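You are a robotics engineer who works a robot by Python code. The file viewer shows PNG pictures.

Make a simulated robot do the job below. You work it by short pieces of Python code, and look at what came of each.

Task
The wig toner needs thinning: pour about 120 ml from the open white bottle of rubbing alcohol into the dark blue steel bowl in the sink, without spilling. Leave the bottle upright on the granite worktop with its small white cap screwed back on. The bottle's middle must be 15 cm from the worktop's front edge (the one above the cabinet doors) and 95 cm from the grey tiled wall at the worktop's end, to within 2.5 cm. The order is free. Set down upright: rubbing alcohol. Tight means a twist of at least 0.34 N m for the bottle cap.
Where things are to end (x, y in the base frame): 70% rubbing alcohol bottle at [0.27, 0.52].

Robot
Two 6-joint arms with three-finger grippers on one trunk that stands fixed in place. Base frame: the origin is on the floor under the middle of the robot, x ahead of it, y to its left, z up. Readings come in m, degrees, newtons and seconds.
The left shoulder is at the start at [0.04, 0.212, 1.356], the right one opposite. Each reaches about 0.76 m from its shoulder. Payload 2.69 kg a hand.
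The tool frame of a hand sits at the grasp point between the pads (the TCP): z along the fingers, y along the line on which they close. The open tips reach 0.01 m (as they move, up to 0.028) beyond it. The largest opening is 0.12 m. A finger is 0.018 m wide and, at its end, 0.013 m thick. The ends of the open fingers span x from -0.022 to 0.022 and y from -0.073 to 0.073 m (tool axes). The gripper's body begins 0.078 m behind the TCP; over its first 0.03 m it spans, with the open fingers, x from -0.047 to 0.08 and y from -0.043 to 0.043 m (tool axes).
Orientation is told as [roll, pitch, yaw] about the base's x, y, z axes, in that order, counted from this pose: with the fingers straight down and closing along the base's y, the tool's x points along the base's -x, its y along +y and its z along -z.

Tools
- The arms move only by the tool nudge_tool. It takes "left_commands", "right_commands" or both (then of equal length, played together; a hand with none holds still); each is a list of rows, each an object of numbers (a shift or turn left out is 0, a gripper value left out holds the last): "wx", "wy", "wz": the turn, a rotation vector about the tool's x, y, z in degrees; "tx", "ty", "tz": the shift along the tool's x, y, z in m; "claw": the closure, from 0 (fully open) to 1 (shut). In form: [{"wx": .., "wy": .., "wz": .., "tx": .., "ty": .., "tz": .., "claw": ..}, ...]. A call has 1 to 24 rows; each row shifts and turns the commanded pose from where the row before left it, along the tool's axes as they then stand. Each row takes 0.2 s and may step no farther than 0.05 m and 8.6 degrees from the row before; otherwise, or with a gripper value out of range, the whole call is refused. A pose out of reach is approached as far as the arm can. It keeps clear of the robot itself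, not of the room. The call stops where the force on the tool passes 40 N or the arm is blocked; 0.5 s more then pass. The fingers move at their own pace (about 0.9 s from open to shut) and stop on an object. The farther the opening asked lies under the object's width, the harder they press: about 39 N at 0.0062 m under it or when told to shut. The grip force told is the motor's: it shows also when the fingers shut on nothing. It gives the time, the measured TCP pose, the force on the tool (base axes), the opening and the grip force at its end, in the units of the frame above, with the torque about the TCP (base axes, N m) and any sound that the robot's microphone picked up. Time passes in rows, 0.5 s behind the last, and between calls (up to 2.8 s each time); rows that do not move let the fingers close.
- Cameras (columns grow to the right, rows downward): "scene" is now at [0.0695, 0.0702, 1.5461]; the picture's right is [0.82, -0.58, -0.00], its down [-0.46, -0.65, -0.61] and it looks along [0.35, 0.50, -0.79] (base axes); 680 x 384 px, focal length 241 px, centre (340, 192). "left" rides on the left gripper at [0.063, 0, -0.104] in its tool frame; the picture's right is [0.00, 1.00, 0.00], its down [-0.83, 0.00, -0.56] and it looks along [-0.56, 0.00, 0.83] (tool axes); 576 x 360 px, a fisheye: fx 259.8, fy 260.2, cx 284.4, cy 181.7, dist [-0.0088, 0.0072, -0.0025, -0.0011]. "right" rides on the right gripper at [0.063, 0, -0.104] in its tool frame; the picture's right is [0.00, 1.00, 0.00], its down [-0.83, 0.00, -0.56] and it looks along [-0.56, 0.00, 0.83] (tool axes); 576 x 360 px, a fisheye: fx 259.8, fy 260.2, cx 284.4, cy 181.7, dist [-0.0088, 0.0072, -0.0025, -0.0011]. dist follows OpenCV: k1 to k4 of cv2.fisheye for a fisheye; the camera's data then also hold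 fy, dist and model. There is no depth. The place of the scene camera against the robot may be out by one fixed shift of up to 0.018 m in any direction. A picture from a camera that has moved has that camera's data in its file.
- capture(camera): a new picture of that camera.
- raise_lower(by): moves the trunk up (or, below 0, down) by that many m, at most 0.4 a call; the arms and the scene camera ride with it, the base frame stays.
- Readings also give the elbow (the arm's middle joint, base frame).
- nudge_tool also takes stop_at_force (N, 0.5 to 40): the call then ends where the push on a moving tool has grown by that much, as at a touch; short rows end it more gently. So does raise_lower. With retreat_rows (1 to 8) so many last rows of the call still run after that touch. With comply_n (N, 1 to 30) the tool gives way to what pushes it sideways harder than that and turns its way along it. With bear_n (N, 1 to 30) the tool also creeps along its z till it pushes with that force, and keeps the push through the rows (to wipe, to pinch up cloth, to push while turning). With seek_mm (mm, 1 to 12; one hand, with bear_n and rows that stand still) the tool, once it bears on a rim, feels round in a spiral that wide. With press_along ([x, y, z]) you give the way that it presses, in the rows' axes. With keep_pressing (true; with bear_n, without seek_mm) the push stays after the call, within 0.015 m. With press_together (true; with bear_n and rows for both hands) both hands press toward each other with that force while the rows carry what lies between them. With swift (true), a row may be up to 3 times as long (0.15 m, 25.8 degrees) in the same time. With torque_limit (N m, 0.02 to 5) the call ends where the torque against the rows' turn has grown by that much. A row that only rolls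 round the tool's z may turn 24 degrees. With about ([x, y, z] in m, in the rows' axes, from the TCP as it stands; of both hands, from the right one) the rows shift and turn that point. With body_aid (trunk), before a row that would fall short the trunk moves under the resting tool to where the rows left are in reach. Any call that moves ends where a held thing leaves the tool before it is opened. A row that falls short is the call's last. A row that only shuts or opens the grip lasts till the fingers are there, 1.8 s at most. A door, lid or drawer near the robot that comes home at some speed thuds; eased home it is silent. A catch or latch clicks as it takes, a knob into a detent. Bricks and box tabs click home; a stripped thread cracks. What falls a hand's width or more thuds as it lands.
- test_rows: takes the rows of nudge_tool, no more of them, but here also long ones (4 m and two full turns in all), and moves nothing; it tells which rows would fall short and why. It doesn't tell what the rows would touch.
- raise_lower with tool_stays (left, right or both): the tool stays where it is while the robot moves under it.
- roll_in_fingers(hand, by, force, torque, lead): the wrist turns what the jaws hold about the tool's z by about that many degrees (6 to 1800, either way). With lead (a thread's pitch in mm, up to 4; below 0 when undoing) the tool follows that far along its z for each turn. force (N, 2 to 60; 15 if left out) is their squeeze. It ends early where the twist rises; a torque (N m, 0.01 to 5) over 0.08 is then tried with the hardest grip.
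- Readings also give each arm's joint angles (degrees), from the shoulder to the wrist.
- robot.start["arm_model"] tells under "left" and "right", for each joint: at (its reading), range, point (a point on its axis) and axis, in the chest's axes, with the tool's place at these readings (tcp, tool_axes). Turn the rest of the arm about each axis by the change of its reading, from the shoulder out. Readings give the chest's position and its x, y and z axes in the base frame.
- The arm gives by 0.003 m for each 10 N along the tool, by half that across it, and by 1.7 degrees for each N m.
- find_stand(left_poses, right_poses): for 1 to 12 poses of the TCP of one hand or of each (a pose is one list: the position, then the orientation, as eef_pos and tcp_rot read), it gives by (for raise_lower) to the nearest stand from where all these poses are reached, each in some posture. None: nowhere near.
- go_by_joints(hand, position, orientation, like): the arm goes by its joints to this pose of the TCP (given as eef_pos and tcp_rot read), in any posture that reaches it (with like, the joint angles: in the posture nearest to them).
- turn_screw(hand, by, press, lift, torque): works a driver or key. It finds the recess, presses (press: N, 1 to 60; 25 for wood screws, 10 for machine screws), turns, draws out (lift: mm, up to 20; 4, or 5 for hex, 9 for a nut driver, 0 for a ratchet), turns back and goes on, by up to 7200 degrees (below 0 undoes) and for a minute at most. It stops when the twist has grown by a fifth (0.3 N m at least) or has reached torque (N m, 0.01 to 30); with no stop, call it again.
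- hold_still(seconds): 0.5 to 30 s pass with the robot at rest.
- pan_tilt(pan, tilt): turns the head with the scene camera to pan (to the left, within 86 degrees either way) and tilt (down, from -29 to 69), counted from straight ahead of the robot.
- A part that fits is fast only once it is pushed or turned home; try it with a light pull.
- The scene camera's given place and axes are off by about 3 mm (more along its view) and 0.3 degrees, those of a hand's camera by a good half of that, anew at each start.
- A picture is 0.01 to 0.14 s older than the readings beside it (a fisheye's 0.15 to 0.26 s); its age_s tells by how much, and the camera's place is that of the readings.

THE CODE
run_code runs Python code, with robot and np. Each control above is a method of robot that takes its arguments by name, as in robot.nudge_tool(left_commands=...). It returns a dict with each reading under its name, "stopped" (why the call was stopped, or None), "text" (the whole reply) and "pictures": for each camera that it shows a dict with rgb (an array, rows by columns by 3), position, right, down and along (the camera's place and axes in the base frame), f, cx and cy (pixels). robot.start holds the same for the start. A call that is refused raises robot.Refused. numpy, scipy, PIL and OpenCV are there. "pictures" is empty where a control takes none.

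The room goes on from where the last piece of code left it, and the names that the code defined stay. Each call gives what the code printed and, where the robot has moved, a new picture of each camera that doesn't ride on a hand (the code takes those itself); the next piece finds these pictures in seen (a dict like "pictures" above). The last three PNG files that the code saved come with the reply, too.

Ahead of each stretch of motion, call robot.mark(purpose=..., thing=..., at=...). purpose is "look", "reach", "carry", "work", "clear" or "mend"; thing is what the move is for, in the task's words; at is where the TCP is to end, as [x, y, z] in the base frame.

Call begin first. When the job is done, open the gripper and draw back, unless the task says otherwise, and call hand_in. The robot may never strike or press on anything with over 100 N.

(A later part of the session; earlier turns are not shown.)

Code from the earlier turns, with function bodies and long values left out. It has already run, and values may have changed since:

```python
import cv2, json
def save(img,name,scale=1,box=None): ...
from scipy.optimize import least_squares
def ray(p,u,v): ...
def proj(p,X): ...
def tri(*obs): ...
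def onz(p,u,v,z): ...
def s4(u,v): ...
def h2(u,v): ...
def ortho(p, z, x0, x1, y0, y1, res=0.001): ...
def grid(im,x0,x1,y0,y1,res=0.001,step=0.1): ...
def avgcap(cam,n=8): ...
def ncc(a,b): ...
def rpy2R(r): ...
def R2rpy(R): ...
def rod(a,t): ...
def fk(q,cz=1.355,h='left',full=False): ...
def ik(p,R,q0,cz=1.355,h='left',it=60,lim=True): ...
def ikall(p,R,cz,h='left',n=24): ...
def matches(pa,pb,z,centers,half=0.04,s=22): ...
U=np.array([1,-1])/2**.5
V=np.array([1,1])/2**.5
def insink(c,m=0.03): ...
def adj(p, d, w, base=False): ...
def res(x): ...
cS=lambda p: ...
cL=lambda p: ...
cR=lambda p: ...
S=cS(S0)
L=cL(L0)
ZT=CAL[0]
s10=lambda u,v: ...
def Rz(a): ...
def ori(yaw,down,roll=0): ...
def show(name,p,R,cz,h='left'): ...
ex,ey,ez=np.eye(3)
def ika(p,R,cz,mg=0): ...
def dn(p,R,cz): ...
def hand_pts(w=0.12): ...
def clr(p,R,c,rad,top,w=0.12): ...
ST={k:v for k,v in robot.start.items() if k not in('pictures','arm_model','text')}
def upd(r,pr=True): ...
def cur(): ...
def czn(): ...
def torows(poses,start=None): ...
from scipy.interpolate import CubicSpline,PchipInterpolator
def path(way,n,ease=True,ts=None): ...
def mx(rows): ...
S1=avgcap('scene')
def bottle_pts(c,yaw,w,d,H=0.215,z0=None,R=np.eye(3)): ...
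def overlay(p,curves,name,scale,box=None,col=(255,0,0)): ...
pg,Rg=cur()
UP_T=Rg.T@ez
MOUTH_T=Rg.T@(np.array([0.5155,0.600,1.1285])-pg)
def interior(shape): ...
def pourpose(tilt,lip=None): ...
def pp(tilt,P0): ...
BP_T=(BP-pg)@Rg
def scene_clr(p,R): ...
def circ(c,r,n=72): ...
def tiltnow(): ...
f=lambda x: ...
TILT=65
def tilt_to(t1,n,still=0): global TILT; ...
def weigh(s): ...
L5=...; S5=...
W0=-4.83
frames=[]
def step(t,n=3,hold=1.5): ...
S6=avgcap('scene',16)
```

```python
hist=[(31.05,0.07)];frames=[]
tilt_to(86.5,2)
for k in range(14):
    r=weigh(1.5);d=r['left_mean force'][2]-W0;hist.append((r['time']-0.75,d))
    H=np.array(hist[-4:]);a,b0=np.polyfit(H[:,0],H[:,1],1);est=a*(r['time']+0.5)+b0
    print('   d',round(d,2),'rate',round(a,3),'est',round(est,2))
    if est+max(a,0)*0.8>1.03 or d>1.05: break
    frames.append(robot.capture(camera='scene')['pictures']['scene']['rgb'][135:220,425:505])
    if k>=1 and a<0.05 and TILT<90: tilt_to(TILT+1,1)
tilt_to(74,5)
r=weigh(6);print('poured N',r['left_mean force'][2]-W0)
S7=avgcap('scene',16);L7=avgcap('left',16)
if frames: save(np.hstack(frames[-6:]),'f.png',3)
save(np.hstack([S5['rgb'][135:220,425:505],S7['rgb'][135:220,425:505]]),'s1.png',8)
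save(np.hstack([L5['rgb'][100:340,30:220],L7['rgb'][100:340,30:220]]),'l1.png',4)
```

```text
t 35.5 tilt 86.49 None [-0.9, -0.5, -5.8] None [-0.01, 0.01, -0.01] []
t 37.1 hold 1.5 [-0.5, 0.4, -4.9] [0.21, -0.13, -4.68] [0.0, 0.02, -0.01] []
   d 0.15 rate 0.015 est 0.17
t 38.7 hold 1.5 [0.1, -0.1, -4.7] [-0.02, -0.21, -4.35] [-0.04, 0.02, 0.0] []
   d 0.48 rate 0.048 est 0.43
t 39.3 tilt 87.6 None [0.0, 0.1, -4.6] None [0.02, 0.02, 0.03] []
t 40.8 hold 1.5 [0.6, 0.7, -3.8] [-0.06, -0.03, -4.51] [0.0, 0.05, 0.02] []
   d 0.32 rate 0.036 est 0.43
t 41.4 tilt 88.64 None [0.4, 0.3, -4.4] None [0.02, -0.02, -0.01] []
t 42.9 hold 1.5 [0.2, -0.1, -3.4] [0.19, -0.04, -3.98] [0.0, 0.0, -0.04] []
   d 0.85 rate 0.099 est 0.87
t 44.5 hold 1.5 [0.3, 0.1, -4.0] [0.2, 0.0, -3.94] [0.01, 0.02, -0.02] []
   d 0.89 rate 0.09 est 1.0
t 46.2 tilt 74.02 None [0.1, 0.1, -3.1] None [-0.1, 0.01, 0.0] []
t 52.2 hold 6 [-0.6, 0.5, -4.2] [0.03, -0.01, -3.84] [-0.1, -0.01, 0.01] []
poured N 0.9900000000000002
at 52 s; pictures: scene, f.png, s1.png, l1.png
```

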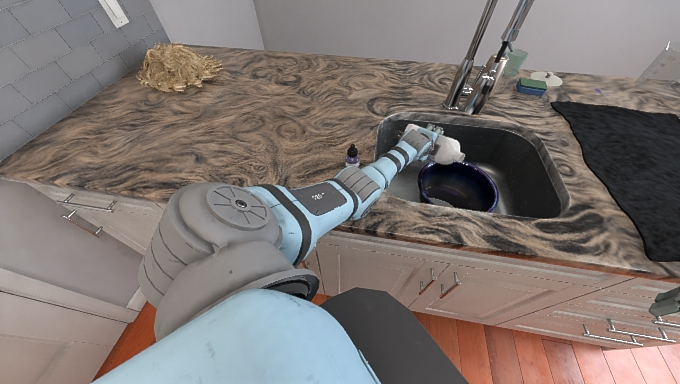

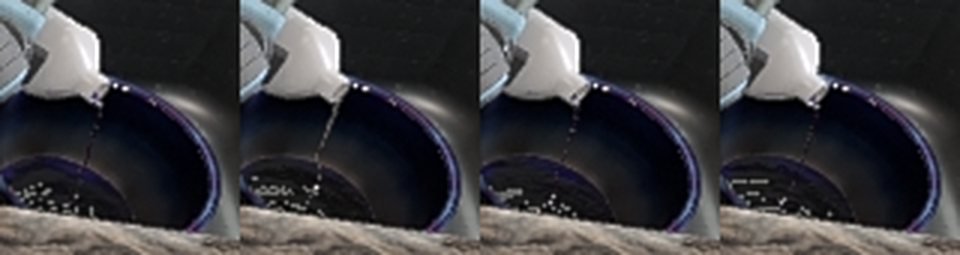

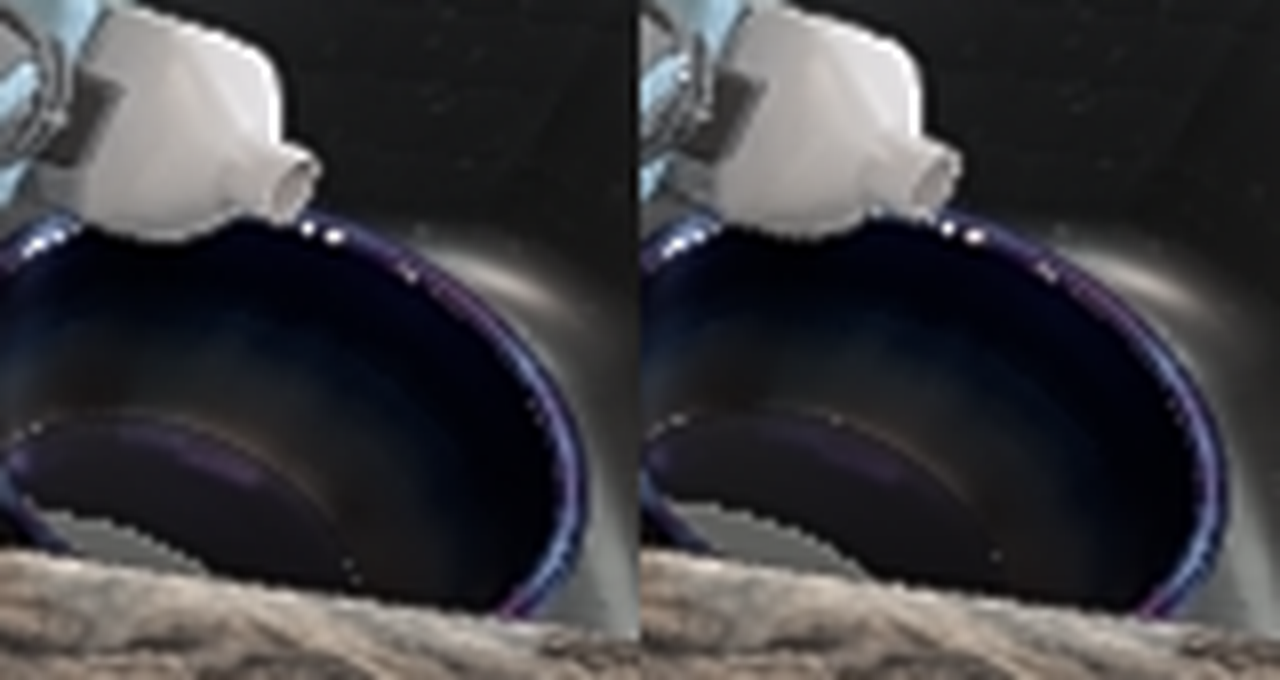

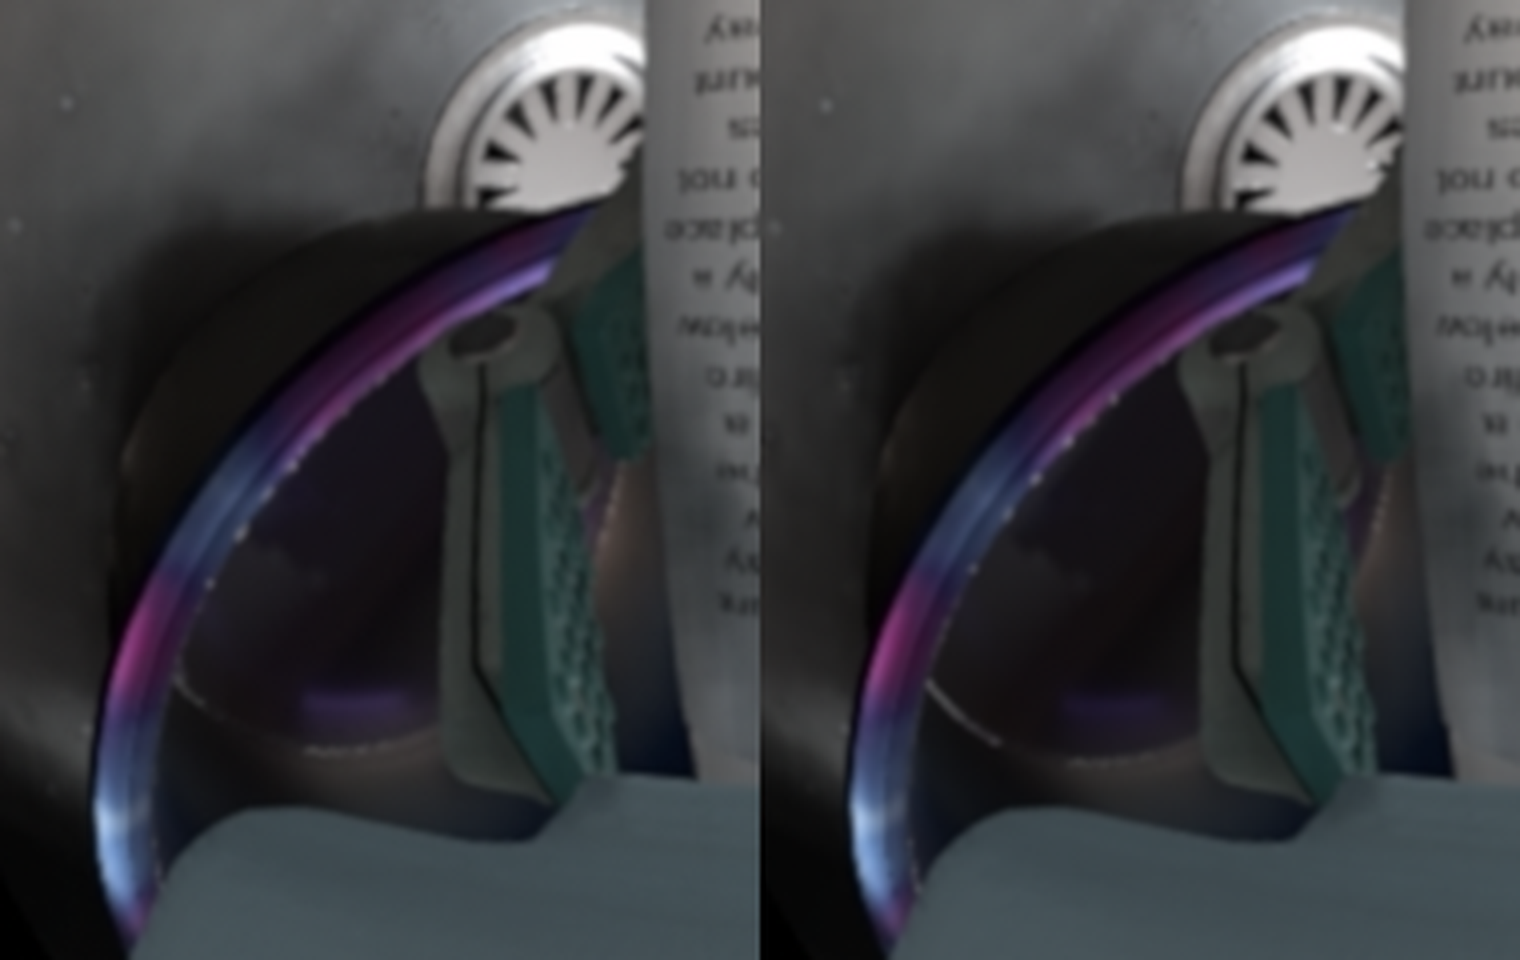

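```python
from scipy.ndimage import map_coordinates
BOWL=np.array([0.6791,0.2645,0.8237])
def edge(p,col):
    g=p['rgb'][:,col].astype(float).mean(1);g=(g/255)**2.2
    seg=g[192:208];i=np.argmax(np.diff(seg)>0.02)+192
    lo=g[i-3:i-1].mean();hi=(88/255)**2.2
    return i+2.5-np.sum(np.clip((g[i-1:i+3]-lo)/(hi-lo),0,1))
cols=range(433,445)
e5=np.array([edge(S5,c) for c in cols]);e6=np.array([edge(S6,c) for c in cols]);e7=np.array([edge(S7,c) for c in cols]);print(e5,e7,(e5-e7).mean(),(e6-e7).mean())
def zmirror(p,e):
    return least_squares(lambda z:[np.linalg.norm(onz(cS(p),c,v,z[0])[:2]-BOWL[:2])-0.118 for c,v in zip(cols,e)],[0.65]).x[0]
lv=[(zmirror(p,e)+BOWL[2])/2 for p,e in((S5,e5),(S6,e6),(S7,e7))];print('levels',lv)
for p,pts,z in((L5,[(180,680),(200,700),(320,751),(370,748),(400,742),(600,550),(615,495)],lv[0]),(L7,[(170,683),(205,721),(238,743),(315,763),(390,755),(612,548),(626,495)],lv[2])):
    print([round(np.linalg.norm(onz(cL(p),30+(u+.5)/4-.5,100+(v+.5)/4-.5,z)[:2]-BOWL[:2]),4) for u,v in pts])
print([round(np.linalg.norm(onz(cS(S5),425+(u+.5)/8-.5,135+(v+.5)/8-.5,lv[0])[:2]-BOWL[:2]),4) for u,v in [(35,428),(110,412),(240,452),(348,563)]])
print(cv2.phaseCorrelate(S5['rgb'][205:245,420:520].mean(2),S7['rgb'][205:245,420:520].mean(2)),S5['position'],S7['position'])
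```

```text
[198.4352 199.3637 199.4704 199.4608 199.4543 199.4334 200.3642 200.4636 200.4296 201.353  201.44   202.3571] [197.4575 197.4322 198.363  198.4694 198.4525 198.4344 199.3653 199.4657 199.4308 200.3648 200.4619 200.4291] 1.1582253229302235 1.1582457642681305
levels [np.float64(0.706262037237769), np.float64(0.7062620124347503), np.float64(0.7100200749592089)]
[np.float64(0.0861), np.float64(0.0864), np.float64(0.0905), np.float64(0.0919), np.float64(0.0933), np.float64(0.0966), np.float64(0.0951)]
[np.float64(0.0893), np.float64(0.0908), np.float64(0.092), np.float64(0.0935), np.float64(0.0947), np.float64(0.0979), np.float64(0.0966)]
[np.float64(0.0927), np.float64(0.0939), np.float64(0.0891), np.float64(0.0877)]
((-0.0030448300006469253, 0.02989710069227769), 1.0168826830221216) [0.0706 0.0707 1.4404] [0.0705 0.0706 1.4404]
at 52 s; pictures: none, as the robot has not moved
```

```python
for p in(S5,S7):
    print(p['rgb'][195:209,429:456].mean(2).astype(int))
def firstbright(p,c):
    g=p['rgb'][195:209,c].astype(float).mean(1);return 195+int(np.argmax(g>68))
cols=range(432,449)
fb=[np.array([firstbright(p,c) for c in cols]) for p in(S5,S7)];print(fb)
out=[]
zs=np.arange(0.56,0.63,0.0001)
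def D(p,f,off):
    rs=[ray(cS(p),c,v+off) for c,v in zip(cols,f)];o=rs[0][0];d=np.array([r[1] for r in rs])
    return o[:2]+d[None,:,:2]*((zs[:,None]-o[2])/d[None,:,2])[...,None]
DD=[(D(p,f,0),D(p,f,-1)) for p,f in zip((S5,S7),fb)]
for dl in np.arange(-0.01,0.0101,0.0005):
  for rr in (0.116,0.118,0.12,0.122):
    c=BOWL[:2]+dl*np.array([-0.3,0.95]);iv=[]
    for a,b_ in DD:
        ok=(np.linalg.norm(a-c,axis=2)<rr).all(1)&(np.linalg.norm(b_-c,axis=2)>rr).all(1)
        if ok.any(): iv.append((zs[ok].min(),zs[ok].max()))
    if len(iv)==2: out.append([dl,rr,(iv[1][0]-iv[0][1])/2*1e3,(iv[1][1]-iv[0][0])/2*1e3])
print(np.array(out))
```

```text
[[ 27  28  28  27  27  27  26  26  26  26  26  26  26  27  27  27  27  27  26  26  26  25  27  28  31  36  45]
 [ 23  26  26  27  26  26  26  26  25  25  26  26  25  26  26  27  26  27  26  26  26  26  25  25  26  25  28]
 [ 32  20  22  21  22  24  25  25  24  24  25  25  25  25  25  25  26  26  26  26  26  25  25  25  25  24  24]
 [ 60  34  33  33  35  18  20  20  20  21  23  24  24  24  24  24  25  25  25  26  25  25  25  24  24  24  23]
 [ 77 100 111 109 111  41  30  31  31  34  17  18  20  22  24  23  24  23  23  24  24  24  24  24  24  24  23]
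 [ 45  67 103 100 101 103 107 108 109 112  41  30  34  16  18  21  23  24  23  23  23  23  23  23  23  24  23]
 [ 39  51  79 108  99  96  97  97  97 101 103 108 112  41  33  16  18  21  22  22  23  23  22  23  23  23  23]
 [ 27  48  55  66  88  99  95  94  95  94  96  97 101 105 111  41  32  15  17  20  21  22  21  21  21  22  22]
 [ 43  48  32  38  54  98  94  93  93  93  94  94  94  97 101 105 111  41  32  14  16  19  20  20  20  21  20]
 [156 160  99  89  97  70  74  90  89  88  91  89  91  91  93  95 100 104 111  40  32  15  18  20  20  20  20]
 [173 181 197 203 208 208 166 153 130 104 115  92  90  89  90  87  89  92  96 102 109  40  10  14  17  18  19]
 [146 148 164 181 189 187 177 182 182 176 172 181 175 156 151 114 106 114  92  89  96 101  38  22  18   8  11]
 [127 131 143 152 149 145 149 156 155 136 136 152 167 170 173 168 176 191 192 174 167 149 117 102  88  58  39]
 [132 137 134 132 132 124 126 124 116 118 135 141 154 152 143 154 167 172 182 193 192 186 175 172 181 186 149]]
[[ 26  26  26  26  25  25  25  25  25  25  24  24  25  25  25  25  25  25  25  24  24  24  24  24  25  27  31]
 [ 20  21  21  21  21  21  23  25  24  24  25  25  24  24  24  24  24  24  24  24  24  24  24  23  23  23  24]
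 [ 40  31  31  31  32  35  17  18  19  20  22  23  24  23  23  24  24  24  24  23  23  23  23  23  23  22  22]
 [118 110 107 107 109 113  41  29  31  34  16  18  19  22  22  23  23  23  23  23  23  23  23  23  22  22  22]
 [ 81 104 100  96  96 101 102 106 109 111  40  29  34  16  17  18  21  22  22  23  22  22  22  22  23  22  22]
 [ 45  66 100  97  94  94  95  96  96 100 102 108 112  40  29  34  14  17  20  22  22  22  21  21  21  21  21]
 [ 42  53  79 107  98  95  93  93  93  93  95  96 101 103 108 112  40  32  14  16  20  20  21  21  21  21  21]
 [ 27  48  54  66  89  98  95  93  93  94  94  93  94  95  96 101 104 112  41  32  14  18  20  20  20  20  20]
 [ 43  46  36  37  54  96  94  92  91  93  93  93  93  94  93  94  96 101 104 111  43  11  15  19  19  20  20]
 [156 156 111  90  95  70  74  88  89  87  90  89  90  90  91  92  93  93  96 101 108  39  31  14  17  19  19]
 [171 180 194 205 208 209 166 148 135 104 113  92  90  88  89  87  87  89  87  90  97 102 111  41  10  15  18]
 [145 147 162 180 188 188 176 180 180 175 171 182 175 156 150 114 107 113  91  90  89  89  95 101  41  11   7]
 [127 132 144 152 148 144 147 156 154 135 136 152 167 169 173 168 179 191 193 190 169 142 108 112 122  75  39]
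 [133 138 136 132 134 125 127 125 118 118 135 141 154 152 143 155 168 172 182 193 192 186 175 168 176 181 147]]
[array([199, 199, 200, 200, 200, 200, 200, 201, 201, 201, 202, 202, 203, 203, 204, 204, 205]), array([198, 198, 198, 199, 199, 199, 199, 200, 200, 200, 201, 201, 201, 202, 202, 203, 203])]
[[-0.0015  0.122   3.9     4.    ]
 [-0.001   0.12    3.85    3.95  ]
 [-0.001   0.122   3.75    4.05  ]
 [-0.0005  0.118   3.8     3.95  ]
 [-0.0005  0.12    3.7     4.    ]
 [-0.0005  0.122   3.6     4.05  ]
 [ 0.      0.118   3.7     4.    ]
 [ 0.      0.12    3.6     4.05  ]
 [ 0.      0.122   3.55    4.1   ]
 [ 0.0005  0.116   3.65    4.    ]
 [ 0.0005  0.118   3.55    4.05  ]
 [ 0.0005  0.12    3.5     4.1   ]
 [ 0.0005  0.122   3.5     4.15  ]
 [ 0.001   0.116   3.55    4.05  ]
 [ 0.001   0.118   3.5     4.1   ]
 [ 0.001   0.12    3.5     4.15  ]
 [ 0.001   0.122   3.5     4.15  ]
 [ 0.0015  0.116   3.5     4.1   ]
 [ 0.0015  0.118   3.5     4.15  ]
 [ 0.0015  0.12    3.55    4.1   ]
 [ 0.0015  0.122   3.6     4.15  ]
 [ 0.002   0.116   3.5     4.1   ]
 [ 0.002   0.118   3.55    4.1   ]
 [ 0.002   0.12    3.65    4.15  ]
 [ 0.002   0.122   3.75    4.15  ]
 [ 0.0025  0.116   3.6     4.1   ]
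 [ 0.0025  0.118   3.7     4.15  ]
 [ 0.0025  0.12    3.8     4.15  ]
 [ 0.0025  0.122   3.85    4.15  ]
 [ 0.003   0.116   3.75    4.15  ]
 [ 0.003   0.118   3.8     4.1   ]
 [ 0.003   0.12    3.95    4.15  ]
 [ 0.003   0.122   4.05    4.1   ]
 [ 0.0035  0.116   3.9     4.1   ]
 [ 0.0035  0.118   4.      4.1   ]
 [ 0.0035  0.12    4.1     4.1   ]
 [ 0.004   0.116   4.05    4.1   ]]
at 52 s; pictures: none, as the robot has not moved
```

```python
ts=[77,81,84.5,87,88.5]+[88.5]*6+[87,84,80,76.5,74]
rows=torows([pourpose(t) for t in ts],pourpose(74))
robot.mark(purpose='work',thing='pour rubbing alcohol into the dark blue bowl',at=pourpose(74)[0].tolist())
upd(robot.nudge_tool(left_commands=rows),False)
r=weigh(4);print('poured N',r['left_mean force'][2]-W0)
S8=avgcap('scene',16);L8=avgcap('left',8)
print(S8['rgb'][195:209,429:456].mean(2).astype(int))
f8=np.array([firstbright(S8,c) for c in cols]);print(f8,(fb[0]-fb[1]).mean(),(fb[0]-f8).mean())
print(cv2.phaseCorrelate(S5['rgb'][205:245,420:520].mean(2),S8['rgb'][205:245,420:520].mean(2)),S8['position'])
save(np.hstack([S7['rgb'][135:220,425:505],S8['rgb'][135:220,425:505]]),'s1.png',8)
```

```text
t 59.8 hold 4 [-0.4, 0.0, -4.2] [0.03, -0.03, -3.74] [-0.06, 0.02, 0.02] []
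poured N 1.0899999999999999
[[ 25  25  24  24  24  25  25  24  24  24  24  24  24  25  24  24  24  23  24  24  24  23  23  23  23  24  25]
 [ 19  20  20  20  20  21  23  24  23  23  23  23  23  23  24  24  24  23  23  22  23  23  23  23  23  23  23]
 [ 39  31  30  30  31  34  17  19  19  20  20  22  22  22  22  23  23  23  22  23  22  22  22  22  21  22  22]
 [118 111 107 107 109 111  40  29  30  30  33  15  17  19  21  22  22  22  22  22  22  22  22  22  21  21  21]
 [ 81 104 100  96  96 100 102 107 107 109 112  40  29  34  14  17  21  21  22  21  21  21  21  21  21  21  21]
 [ 44  66 100  98  94  94  95  96  96  96 100 103 109 112  41  32  14  16  19  21  21  21  21  20  21  21  21]
 [ 39  51  79 108  97  95  93  93  93  93  93  96  96 101 104 111  41  32  13  16  20  20  20  20  20  20  20]
 [ 27  46  51  66  89  97  94  93  93  93  93  93  93  94  96 101 104 111  40  32  13  15  18  19  19  20  20]
 [ 44  46  35  37  54  94  94  92  92  93  93  93  93  93  93  94  96 100 104 112  40  31  14  18  19  19  19]
 [158 156 111  89  96  70  73  88  88  86  90  88  89  90  91  91  92  92  95 100 104 112  43  11  16  18  18]
 [175 179 197 202 209 209 165 148 134 104 113  92  90  88  89  86  87  89  87  89  92  99 107  40  10  14  17]
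 [145 146 162 180 188 188 176 181 180 175 171 182 175 156 149 114 107 112  91  90  88  88  94 101  40  16   7]
 [126 132 144 152 148 143 148 156 154 135 136 152 168 169 173 169 179 191 193 190 170 142 107 112 120  87  41]
 [134 139 136 132 134 125 127 125 118 117 135 141 154 152 143 155 168 172 182 193 192 186 171 168 176 187 147]]
[198 198 198 199 199 199 199 199 200 200 200 201 201 202 202 203 203] 1.2352941176470589 1.3529411764705883
((0.0016777093649267272, 0.03508971014132101), 1.0208598584241038) [0.0704 0.0706 1.4404]
at 60 s; pictures: scene, s1.png
```

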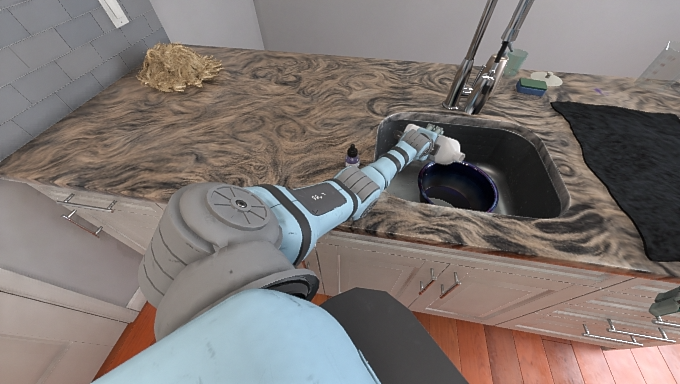

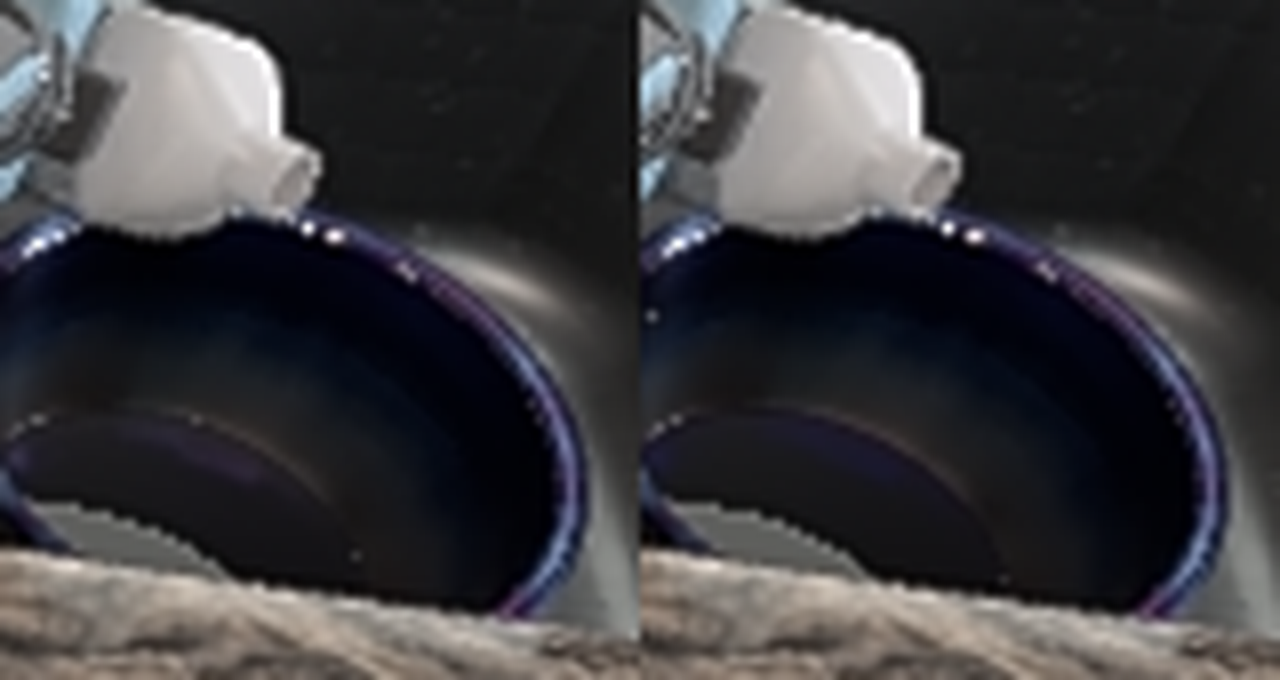

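```python
# front edge from the left camera at the start, wall foot from the scene camera
E=np.array([onz(L,*h2(*a),ZT) for a in [(520,8),(430,104),(370,178),(305,265)]]);print('edge V',E[:,:2]@V)
Wl=np.array([onz(cS(S1),*a,ZT) for a in [(24,193),(80,146),(140,97),(180,64)]]);print('wall U',Wl[:,:2]@U,Wl[:,:2]@V)
print('target',np.array([.27,.52])@U,np.array([.27,.52])@V)
CEN_T=MOUTH_T-0.12*UP_T;print(CEN_T)
TON=np.array([0.39,0.467])
def upr(y): return Rz(y-17.6)@Rg
def tonclr(p,R):
    X=np.vstack([BP_T,hand_pts(0.08)])@R.T+p;dr=np.linalg.norm(X[:,:2]-TON,axis=1)-0.02;dz=X[:,2]-1.008
    return round(float(np.min(np.where((dr>0)&(dz>0),np.hypot(dr,dz),np.maximum(dr,dz)))),3)
for cz in(1.34,1.365):
    YP=72;PL=np.array([0.27,0.52,pg[2]])-upr(YP)@CEN_T*[1,1,0]
    way=[([0.60,0.42,1.075],upr(20)),([0.50,0.535,1.085],upr(38)),([0.39,0.572,1.082],upr(55)),([0.305,0.548,1.055],upr(68)),(PL+0.012*ez,upr(YP))]
    for p,R in path(way,16):
        q=dn(p,R,cz);print(p.round(3),tonclr(p,R),None if q is None else q.round(0))
    for b in(0.04,0.08): print('ret',dn(PL-b*Rz(YP)[:,0],upr(YP),cz))
```

```text
edge V [0.4055 0.4053 0.405  0.4016]
wall U [-1.1202 -1.1251 -1.1249 -1.127 ] [0.4015 0.6346 0.9845 1.3226]
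target -0.17677669529663687 0.5586143571373725
[-0.0009  0.0021  0.003 ]
[0.594 0.432 1.076] 0.065 [ 25.  25.   0.  85.   2. -51.  24.]
[0.585 0.448 1.078] 0.056 [ 24.  27.   0.  86.   2. -51.  26.]
[0.572 0.467 1.08 ] 0.047 [ 23.  30.   0.  87.   1. -52.  30.]
[0.556 0.488 1.082] 0.04 [ 20.  34.   0.  89.   1. -54.  34.]
[0.535 0.509 1.084] 0.034 [ 17.  37.   0.  92.   0. -56.  40.]
[0.511 0.528 1.085] 0.033 [ 13.  41.   0.  95.  -1. -58.  46.]
[0.482 0.544 1.085] 0.031 [  8.  45.   0.  99.  -2. -62.  54.]
[0.449 0.559 1.084] 0.03 [  2.  50.   0. 103.  -4. -67.  64.]
[0.413 0.57  1.083] 0.029 [ -5.  56.   0. 108.  -4. -72.  74.]
[0.38  0.571 1.081] 0.031 [-11.  59.   0. 113.  -5. -78.  83.]
[0.347 0.565 1.073] 0.04 [-16.  60.   0. 118.  -7. -85.  89.]
[0.32  0.555 1.063] 0.048 [-19.  57.   0. 121. -11. -91.  91.]
[0.3   0.545 1.052] 0.046 [-20.  53.   0. 123. -16. -94.  91.]
[0.286 0.534 1.04 ] 0.044 [-21.  48.   0. 124. -20. -95.  90.]
[0.277 0.524 1.029] 0.046 [-22.  43.   0. 124. -25. -95.  88.]
[0.271 0.516 1.021] 0.049 [-22.  39.   0. 124. -28. -95.  87.]
ret [-22.5375  26.583    0.     126.4208 -38.92   -92.8673  79.57  ]
ret [-23.7096  14.313    0.     130.1367 -48.9787 -89.6881  72.5318]
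[0.594 0.432 1.076] 0.065 [ 24.  24.   0.  81.   0. -46.  24.]
[0.585 0.448 1.078] 0.056 [ 23.  26.   0.  82.  -0. -47.  27.]
[0.572 0.467 1.08 ] 0.047 [ 21.  29.   0.  84.  -1. -48.  31.]
[0.556 0.488 1.082] 0.04 [ 19.  32.   0.  86.  -1. -49.  35.]
[0.535 0.509 1.084] 0.034 [ 16.  35.   0.  88.  -2. -51.  41.]
[0.511 0.528 1.085] 0.033 [ 12.  39.   0.  92.  -3. -54.  47.]
[0.482 0.544 1.085] 0.031 [  7.  43.   0.  95.  -6. -58.  55.]
[0.449 0.559 1.084] 0.03 [  2.  47.   0. 100.  -7. -63.  64.]
[0.413 0.57  1.083] 0.029 [ -5.  51.   0. 105.  -8. -68.  73.]
[0.38  0.571 1.081] 0.031 [-11.  54.   0. 109. -10. -75.  81.]
[0.347 0.565 1.073] 0.04 [-15.  54.   0. 114. -12. -81.  86.]
[0.32  0.555 1.063] 0.048 [-18.  51.   0. 117. -16. -86.  89.]
[0.3   0.545 1.052] 0.046 [-20.  47.   0. 118. -20. -89.  89.]
[0.286 0.534 1.04 ] 0.044 [-21.  43.   0. 119. -25. -90.  89.]
[0.277 0.524 1.029] 0.046 [-22.  38.   0. 119. -29. -90.  88.]
[0.271 0.516 1.021] 0.049 [-22.  35.   0. 119. -32. -90.  87.]
ret [-22.7613  23.6513   0.     121.0526 -41.4038 -87.6108  81.9768]
ret [-24.2924  12.7047   0.     124.6174 -50.5277 -85.0915  76.6187]
at 60 s; pictures: none, as the robot has not moved
```

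```python
P1=np.array([0.60,0.42,0.98]);n=14;s=np.arange(1,n+1)/n;s=0.55*s+0.45*(0.5-0.5*np.cos(np.pi*s))
ps=[pp(max(74*(1-x),0),P1) for x in s];print(np.min([scene_clr(*x) for x in ps],0))
rows=torows(ps,pourpose(74));print(mx(rows))
t=robot.test_rows(left_commands=rows)['text'];print(t)
assert t.startswith('every') and mx(rows)[1]<8.6
YP=72;PL=np.array([0.27,0.518,pg[2]])-upr(YP)@CEN_T*[1,1,0]
robot.mark(purpose='carry',thing='bottle of rubbing alcohol',at=PL.tolist())
upd(robot.nudge_tool(left_commands=rows),False);assert ST['stopped'] is None
upd(robot.raise_lower(by=0.097))
way=[cur(),([0.50,0.535,1.087],upr(38)),([0.39,0.572,1.084],upr(55)),([0.305,0.548,1.057],upr(68)),(PL+0.014*ez,upr(YP))]
rows=torows(path(way,17));print(mx(rows))
t=robot.test_rows(left_commands=rows)['text'];print(t)
if t.startswith('every'):
    upd(robot.nudge_tool(left_commands=rows));print(tiltnow())
    L9=avgcap('left',4);save(L9['rgb'],'l1.png',2)
```

```text
[0.045 0.044 0.028]
(np.float64(0.0088), np.float64(8.2))
every row is in reach
time: 64.7
left_eef_pos: [0.5997, 0.4202, 1.0761]
left_tcp_rot: [0.5, -63.7, 17.4]
left_ft_force: [-0.6, 0.3, -3.6]
left_torque: [0.01, 0.02, -0.01]
left_width: 0.0789
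left_finger_force: 38.7
left_joint angles: [25.2, 24.7, 0.0, 83.3, 5.0, -47.7, 19.3]
left_elbow: [0.1781, 0.3365, 1.1204]
chest position: [0.0002, 0.0002, 1.3486]
(np.float64(0.0356), np.float64(4.9))
every row is in reach
time: 68.7
left_eef_pos: [0.2714, 0.5107, 1.0232]
left_tcp_rot: [0.2, -63.4, 72.3]
left_ft_force: [0.0, 0.3, -3.2]
left_torque: [0.0, 0.02, 0.0]
left_width: 0.0789
left_finger_force: 38.8
left_joint angles: [-21.6, 36.8, 0.0, 123.6, -29.6, -94.5, 85.4]
left_elbow: [-0.0222, 0.3891, 1.1172]
left joints allow a turn about the tool's z of: [250.0, -80.0]
chest position: [0.0001, 0.0003, 1.3483]
0.30328847683942617
at 69 s; pictures: scene, l1.png
```

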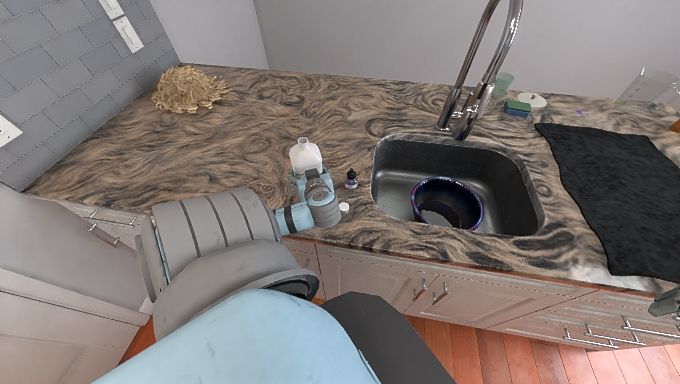

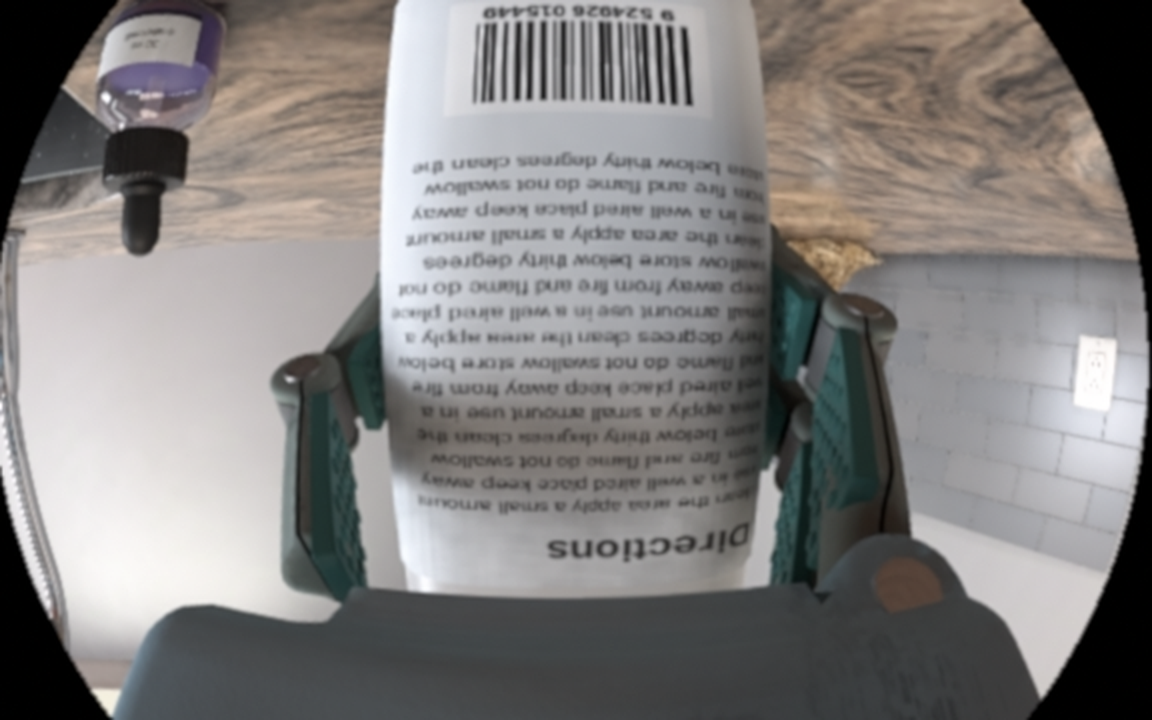

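```python
p,R=cur()
ps=[(p+[0,0.002,-0.004],R),(p+[0,0.004,-0.008],R)]+[(p+[0,0.004,-0.008-0.0025*k],R) for k in range(1,6)]
upd(robot.nudge_tool(left_commands=torows(ps),stop_at_force=3.5))
p,R=cur();MB=p+R@MOUTH_T;print('mouth',MB,tiltnow())
print('toner tip',tri((S,*s4(246,441)),(cL(L9),*h2(141,252)),(L,*h2(713,215))))
for yaw in(-60,-30,0,30,60,90):
    print(yaw,[q.round(0) for q in ika([0.322,0.41,1.19],ori(yaw,90),1.348) if q[5]<0],[q.round(0) for q in ika([0.322,0.41,0.94],ori(yaw,90),1.16) if q[5]<0],[q.round(0) for q in ika([0.27,0.518,1.15],ori(yaw,90),1.16) if q[5]<0],clr([0.322,0.41,0.943],ori(yaw,90),TON,0.012,1.008,0.055).round(3),clr([0.322,0.41,0.943],ori(yaw,90),MB[:2],0.05,1.13,0.055).round(3))
```

```text
time: 70.5
left_eef_pos: [0.2716, 0.5166, 1.0111]
left_tcp_rot: [0.2, -63.5, 72.4]
left_ft_force: [0.6, 0.2, -2.7]
left_torque: [0.04, -0.08, 0.0]
left_width: 0.0789
left_finger_force: 38.5
left_joint angles: [-21.8, 36.1, 0.0, 120.1, -30.3, -91.1, 87.0]
left_elbow: [-0.0217, 0.386, 1.1188]
left joints allow a turn about the tool's z of: [250.0, -80.0]
chest position: [-0.0001, 0.0004, 1.3483]
stopped in row 7 (left hand): the force on the tool changed by as much as was asked; the commanded pose now lies on the row's line, as far along as the tool got
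mouth [0.2705 0.5206 1.1306] 0.20488283865649462
toner tip (array([0.394 , 0.4713, 0.9959]), [0.0043, 0.0021, 0.003])
-60 [array([-13., 122.,   0., 111., 116., -67., -41.])] [array([-23., 119.,   0., 113., 108., -57., -37.])] [array([  10.,  119.,    0.,   83.,  118., -103.,  -66.])] 0.024 -0.017
-30 [array([-13., 122.,   0., 111., 116., -67., -11.])] [array([-23., 119.,   0., 113., 108., -57.,  -7.])] [array([  10.,  119.,    0.,   83.,  118., -103.,  -36.])] 0.02 -0.023
0 [array([-13., 122.,   0., 111., 116., -67.,  19.])] [array([-23., 119.,   0., 113., 108., -57.,  23.])] [array([  10.,  119.,    0.,   83.,  118., -103.,   -6.])] 0.018 0.015
30 [array([-13., 122.,   0., 111., 116., -67.,  49.])] [array([-23., 119.,   0., 113., 108., -57.,  53.])] [array([  10.,  119.,    0.,   83.,  118., -103.,   24.])] 0.034 0.02
60 [array([-13., 122.,   0., 111., 116., -67.,  79.])] [array([-23., 119.,   0., 113., 108., -57.,  83.])] [array([  10.,  119.,    0.,   83.,  118., -103.,   54.])] 0.03 0.01
90 [array([-13., 122.,   0., 111., 116., -67., 109.])] [array([-23., 119.,   0., 113., 108., -57., 113.])] [array([  10.,  119.,    0.,   83.,  118., -103.,   84.])] 0.018 0.014
at 71 s; pictures: scene
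```

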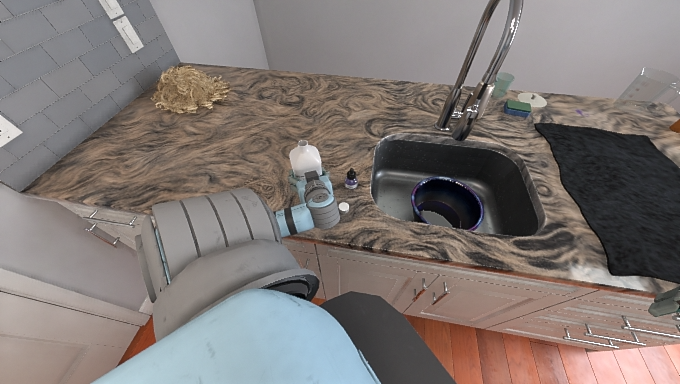

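```python
def arm_pts(q,cz,w):
    p,R,pts,_=fk(q,cz,full=True)
    X=[np.c_[hand_pts(w)@R.T+p,np.zeros(52)]]
    X.append([np.r_[p-R[:,2]*s,0.045] for s in(0.16,0.19,0.22)])
    X.append([np.r_[pts[5]+(pts[3]-pts[5])*s,0.045+0.02*s] for s in np.linspace(0,1,6)])
    return np.vstack(X)
def botclr(X):
    Y=(X[:,:3]-np.r_[MB[:2],0])@Rz(72);q=np.maximum(np.abs(Y[:,:2])-0.028,0);dr=np.linalg.norm(q,axis=1)-0.011
    f=lambda dr,dz:np.where((dr>0)&(dz>0),np.hypot(dr,dz),np.maximum(dr,dz))
    return (np.minimum(f(dr,Y[:,2]-1.09),f(np.linalg.norm(Y[:,:2],axis=1)-0.016,Y[:,2]-1.13))-X[:,3]).min()
def tonc(X):
    dr=np.linalg.norm(X[:,:2]-TON,axis=1)-0.015;dz=X[:,2]-1.002
    return (np.where((dr>0)&(dz>0),np.hypot(dr,dz),np.maximum(dr,dz))-X[:,3]).min()
def upq(p,R,cz):
    s=[q for q in ika(p,R,cz) if q[1]>90 and q[5]<0];return s[0] if s else None
cz=1.348
for a in [([0.245,0.435,1.02],ori(72,26)),([0.265,0.42,1.025],ori(62,38)),([0.29,0.405,1.03],ori(48,50)),([0.32,0.39,1.04],ori(35,62)),([0.33,0.39,1.07],ori(25,60))]:
  for b_ in [([0.322,0.41,1.19],ori(30,90)),([0.322,0.41,1.21],ori(30,90))]:
    qa=dn(*a,cz);qb=upq(*b_,cz)
    if qa is None: print('none');continue
    Q=[qa+(qb-qa)*s for s in np.linspace(0,1,21)]
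    print(a[0],qa.round(0),qb.round(0),round(min(botclr(arm_pts(q,cz,0.06)) for q in Q),3),round(min(tonc(arm_pts(q,cz,0.06)) for q in Q),3),[fk(q,cz)[0].round(2) for q in Q[5:16:5]])
```

```text
[0.245, 0.435, 1.02] [-24.  13.   0. 131. -51. -89.  71.] [-13. 122.   0. 111. 116. -67.  49.] -0.011 0.015 [array([0.31, 0.45, 0.99]), array([0.33, 0.47, 1.01]), array([0.32, 0.46, 1.08])]
[0.245, 0.435, 1.02] [-24.  13.   0. 131. -51. -89.  71.] [-11. 124.   0. 110. 119. -69.  48.] -0.011 0.011 [array([0.31, 0.46, 0.99]), array([0.33, 0.47, 1.01]), array([0.32, 0.47, 1.09])]
[0.265, 0.42, 1.025] [-23.  25.   0. 139. -27. -98.  67.] [-13. 122.   0. 111. 116. -67.  49.] -0.007 0.047 [array([0.31, 0.43, 1.  ]), array([0.31, 0.45, 1.02]), array([0.3 , 0.45, 1.09])]
[0.265, 0.42, 1.025] [-23.  25.   0. 139. -27. -98.  67.] [-11. 124.   0. 110. 119. -69.  48.] -0.01 0.044 [array([0.31, 0.43, 1.01]), array([0.31, 0.45, 1.03]), array([0.3 , 0.45, 1.1 ])]
[0.29, 0.405, 1.03] [ -20.   45.    0.  142.    4. -100.   74.] [-13. 122.   0. 111. 116. -67.  49.] -0.01 0.07 [array([0.29, 0.42, 1.02]), array([0.29, 0.44, 1.05]), array([0.29, 0.44, 1.11])]
[0.29, 0.405, 1.03] [ -20.   45.    0.  142.    4. -100.   74.] [-11. 124.   0. 110. 119. -69.  48.] -0.011 0.068 [array([0.3 , 0.42, 1.02]), array([0.29, 0.44, 1.06]), array([0.29, 0.44, 1.12])]
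[0.32, 0.39, 1.04] [-11.  58.   0. 136.  32. -95.  69.] [-13. 122.   0. 111. 116. -67.  49.] -0.0 0.071 [array([0.31, 0.41, 1.05]), array([0.29, 0.43, 1.08]), array([0.3 , 0.43, 1.13])]
[0.32, 0.39, 1.04] [-11.  58.   0. 136.  32. -95.  69.] [-11. 124.   0. 110. 119. -69.  48.] -0.001 0.071 [array([0.31, 0.41, 1.05]), array([0.29, 0.43, 1.09]), array([0.3 , 0.43, 1.14])]
[0.33, 0.39, 1.07] [-17.  79.   0. 138.  40. -78.  76.] [-13. 122.   0. 111. 116. -67.  49.] 0.013 0.083 [array([0.31, 0.41, 1.08]), array([0.3 , 0.42, 1.1 ]), array([0.31, 0.42, 1.14])]
[0.33, 0.39, 1.07] [-17.  79.   0. 138.  40. -78.  76.] [-11. 124.   0. 110. 119. -69.  48.] 0.014 0.083 [array([0.31, 0.41, 1.08]), array([0.3 , 0.43, 1.11]), array([0.31, 0.43, 1.15])]
at 71 s; pictures: none, as the robot has not moved
```

```python
p,R=cur()
for a in [([0.34,0.375,1.075],ori(22,60)),([0.345,0.365,1.08],ori(20,60)),([0.35,0.37,1.07],ori(20,62)),([0.335,0.37,1.08],ori(22,62))]:
  for b_ in [([0.33,0.392,1.19],ori(30,90)),([0.325,0.40,1.20],ori(30,90))]:
    qa=dn(*a,cz);qb=upq(*b_,cz)
    if qa is None: print('none');continue
    Q=[qa+(qb-qa)*s for s in np.linspace(0,1,21)]
    print(a[0],qa.round(0),qb.round(0),round(min(botclr(arm_pts(q,cz,0.055)) for q in Q),3),[fk(q,cz)[0].round(2) for q in Q[5:16:5]])
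VIA=([0.345,0.365,1.08],ori(20,60))
way=[(p,R),(p-0.06*Rz(72)[:,0]+0.004*ez,ori(72,27)),([0.252,0.418,1.02],ori(64,32)),([0.295,0.378,1.04],ori(42,46)),VIA]
ps=path(way,14);ws=[0.105]*5+list(np.linspace(0.105,0.055,6))+[0.055]*3
for x,w in zip(ps,ws):
    q=dn(*x,cz);print(x[0].round(3),round(w,3),None if q is None else (q.round(0),botclr(arm_pts(q,cz,w)).round(3),tonc(arm_pts(q,cz,w)).round(3)))
rows=torows(ps);print(mx(rows),robot.test_rows(left_commands=rows)['text'])
```

```text
[0.34, 0.375, 1.075] [ -8.  66.   0. 138.  40. -89.  63.] [-17. 129.   0. 112. 121. -61.  50.] 0.023 [array([0.32, 0.4 , 1.08]), array([0.3 , 0.41, 1.1 ]), array([0.3 , 0.41, 1.14])]
[0.34, 0.375, 1.075] [ -8.  66.   0. 138.  40. -89.  63.] [-14. 126.   0. 111. 120. -65.  49.] 0.022 [array([0.32, 0.4 , 1.08]), array([0.3 , 0.42, 1.1 ]), array([0.3 , 0.42, 1.15])]
[0.345, 0.365, 1.08] [ -4.  61.   0. 139.  40. -94.  58.] [-17. 129.   0. 112. 121. -61.  50.] 0.026 [array([0.32, 0.39, 1.08]), array([0.3 , 0.41, 1.1 ]), array([0.3 , 0.41, 1.14])]
[0.345, 0.365, 1.08] [ -4.  61.   0. 139.  40. -94.  58.] [-14. 126.   0. 111. 120. -65.  49.] 0.026 [array([0.32, 0.39, 1.08]), array([0.3 , 0.41, 1.1 ]), array([0.3 , 0.42, 1.15])]
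[0.35, 0.37, 1.07] [ -2.  58.   0. 135.  41. -95.  55.] [-17. 129.   0. 112. 121. -61.  50.] 0.025 [array([0.32, 0.4 , 1.07]), array([0.3 , 0.41, 1.1 ]), array([0.3 , 0.41, 1.14])]
[0.35, 0.37, 1.07] [ -2.  58.   0. 135.  41. -95.  55.] [-14. 126.   0. 111. 120. -65.  49.] 0.025 [array([0.32, 0.4 , 1.08]), array([0.3 , 0.42, 1.1 ]), array([0.3 , 0.42, 1.15])]
[0.335, 0.37, 1.08] [ -5.  65.   0. 139.  43. -93.  63.] [-17. 129.   0. 112. 121. -61.  50.] 0.024 [array([0.31, 0.39, 1.08]), array([0.29, 0.41, 1.1 ]), array([0.3 , 0.41, 1.14])]
[0.335, 0.37, 1.08] [ -5.  65.   0. 139.  43. -93.  63.] [-14. 126.   0. 111. 120. -65.  49.] 0.024 [array([0.31, 0.39, 1.08]), array([0.3 , 0.41, 1.11]), array([0.3 , 0.41, 1.15])]
[0.266 0.505 1.012] 0.105 (array([-22.,  34.,   0., 122., -33., -92.,  85.]), np.float64(0.013), np.float64(0.049))
[0.259 0.487 1.013] 0.105 (array([-23.,  29.,   0., 125., -36., -93.,  82.]), np.float64(0.013), np.float64(0.053))
[0.254 0.465 1.015] 0.105 (array([-23.,  23.,   0., 128., -41., -92.,  78.]), np.float64(0.014), np.float64(0.059))
[0.252 0.438 1.017] 0.105 (array([-25.,  18.,   0., 133., -42., -90.,  72.]), np.float64(0.024), np.float64(0.068))
[0.252 0.415 1.021] 0.105 (array([-27.,  16.,   0., 138., -39., -89.,  66.]), np.float64(0.037), np.float64(0.084))
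[0.259 0.401 1.025] 0.105 (array([-27.,  18.,   0., 142., -33., -91.,  61.]), np.float64(0.04), np.float64(0.095))
[0.273 0.389 1.03 ] 0.095 None
[0.288 0.381 1.037] 0.085 None
[0.301 0.376 1.044] 0.075 None
[0.313 0.371 1.052] 0.065 None
[0.324 0.368 1.061] 0.055 None
[0.333 0.366 1.069] 0.055 (array([ -8.,  56.,   0., 142.,  30., -97.,  62.]), np.float64(0.066), np.float64(0.091))
[0.34  0.365 1.075] 0.055 (array([ -6.,  59.,   0., 140.,  36., -95.,  60.]), np.float64(0.071), np.float64(0.092))
[0.345 0.365 1.08 ] 0.055 (array([ -4.,  61.,   0., 139.,  40., -94.,  58.]), np.float64(0.072), np.float64(0.093))
(np.float64(0.0274), np.float64(7.2)) left hand would fall short: row 8, 9, 10, 11, 12, 13, 14 (row 8: joint 3 at its end (1 is at the shoulder); short by 0.018 m and 7.0 degrees; another posture of the arm reaches the last pose; with body_aid the robot looks for a place from which the rows are in reach)
at 71 s; pictures: scene
```

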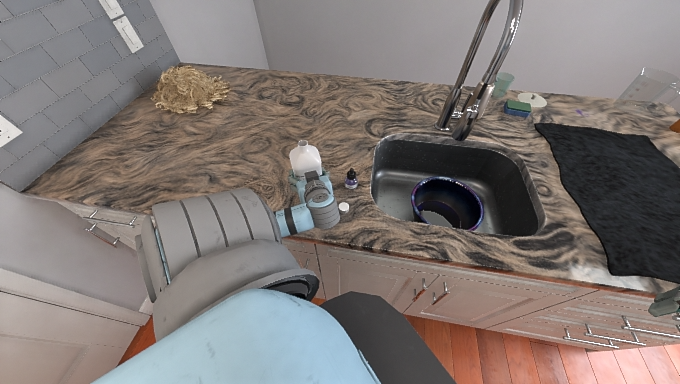

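```python
p,R=cur()
VIA=([0.35,0.362,1.08],ori(20,60))
keys=[dn(p,R,cz),dn(p-0.045*Rz(72)[:,0]+0.002*ez,ori(72,26.5),cz),dn([0.252,0.425,1.012],ori(67,29),cz),dn([0.30,0.385,1.025],ori(45,44),cz),dn(*VIA,cz)]
f=CubicSpline([0,0.14,0.31,0.64,1],keys);n=14;s=np.arange(1,n+1)/n;s=0.45*s+0.55*(0.5-0.5*np.cos(np.pi*s))
p_,R_=fk(keys[0],cz);ws=[0.108]*5+list(np.linspace(0.10,0.055,6))+[0.055]*3
ps=[]
for x,w in zip(s,ws):
    q=f(x);a,b_=fk(q,cz);ps.append((a+p-p_,b_@R_.T@R,1-w/0.12));print(a.round(3),q.round(0),botclr(arm_pts(q,cz,w)).round(3),tonc(arm_pts(q,cz,w)).round(3))
p1=p-0.001*ez
rows=torows([(p1,R)])+[dict(claw=0.1)]+torows(ps,(p1,R));print(mx(rows[2:]))
t=robot.test_rows(left_commands=rows)['text'];print(t)
if t.startswith('every') and mx(rows[2:])[1]<8.6:
    robot.mark(purpose='clear',thing='bottle of rubbing alcohol',at=VIA[0])
    upd(robot.nudge_tool(left_commands=rows))
    S10=avgcap('scene');L10=avgcap('left');save(S10['rgb'],'s1.png',6,(260,110,400,240))
```

```text
[0.267 0.507 1.014] [-22.  34.   0. 122. -33. -93.  85.] 0.014 0.046
[0.262 0.49  1.014] [-22.  29.   0. 124. -37. -93.  82.] 0.014 0.049
[0.257 0.468 1.013] [-23.  24.   0. 127. -41. -91.  78.] 0.013 0.054
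[0.252 0.444 1.011] [-25.  17.   0. 130. -45. -89.  74.] 0.022 0.062
[0.252 0.424 1.012] [-26.  13.   0. 133. -46. -86.  69.] 0.034 0.073
[0.26  0.411 1.014] [-26.  13.   0. 136. -41. -86.  65.] 0.038 0.081
[0.275 0.401 1.017] [-24.  18.   0. 138. -32. -88.  62.] 0.037 0.085
[0.292 0.39  1.022] [-22.  25.   0. 141. -19. -92.  60.] 0.036 0.09
[0.306 0.381 1.029] [-19.  34.   0. 142.  -5. -96.  58.] 0.041 0.09
[0.316 0.374 1.038] [-15.  42.   0. 142.   8. -99.  57.] 0.053 0.085
[0.322 0.371 1.05 ] [ -11.   48.    0.  142.   20. -100.   56.] 0.059 0.084
[0.33  0.369 1.061] [  -7.   53.    0.  141.   29. -100.   56.] 0.063 0.086
[0.339 0.366 1.072] [ -4.  56.   0. 139.  35. -99.  56.] 0.071 0.09
[0.35  0.362 1.08 ] [ -1.  57.   0. 138.  39. -98.  55.] 0.075 0.094
(np.float64(0.0245), np.float64(10.0))
every row is in reach
at 71 s; pictures: scene
```

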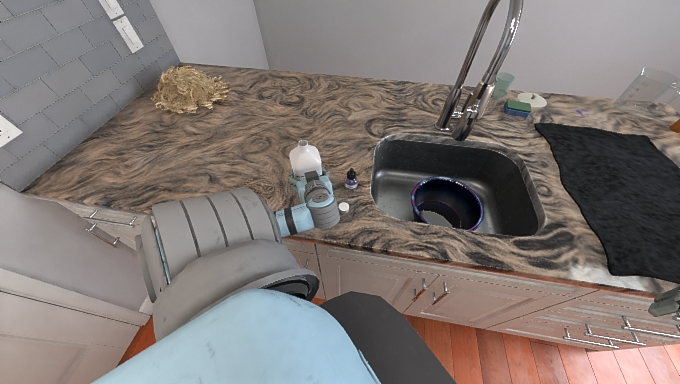

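```python
n=16;s=np.arange(1,n+1)/n;s=0.6*s+0.4*(0.5-0.5*np.cos(np.pi*s))
ws=[0.108]*6+list(np.linspace(0.10,0.055,7))+[0.055]*3
ps=[]
for x,w in zip(s,ws):
    a,b_=fk(f(x),cz);ps.append((a+p-p_,b_@R_.T@R,1-w/0.12))
rows=torows([(p1,R)])+[dict(claw=0.1)]+torows(ps,(p1,R));print(mx(rows[2:]))
t=robot.test_rows(left_commands=rows)['text'];print(t)
if t.startswith('every') and mx(rows[2:])[1]<8.6:
    robot.mark(purpose='clear',thing='bottle of rubbing alcohol',at=VIA[0])
    upd(robot.nudge_tool(left_commands=rows))
    S10=avgcap('scene');L10=avgcap('left');save(S10['rgb'],'s1.png',6,(260,110,400,240));save(L10['rgb'],'l1.png',2)
```

```text
(np.float64(0.0209), np.float64(8.2))
every row is in reach
time: 75.9
left_eef_pos: [0.3526, 0.3629, 1.0766]
left_tcp_rot: [0.2, -30.0, 20.0]
left_ft_force: [-0.9, 1.1, 0.4]
left_torque: [-0.02, 0.0, 0.0]
left_width: 0.0549
left_finger_force: 0.1
left_joint angles: [-1.2, 55.5, 0.0, 137.4, 37.8, -97.5, 54.1]
left_elbow: [0.0604, 0.4514, 1.1823]
left joints allow a turn about the tool's z of: [220.0, -110.0]
chest position: [-0.0005, -0.001, 1.3495]
at 76 s; pictures: scene, s1.png, l1.png
```

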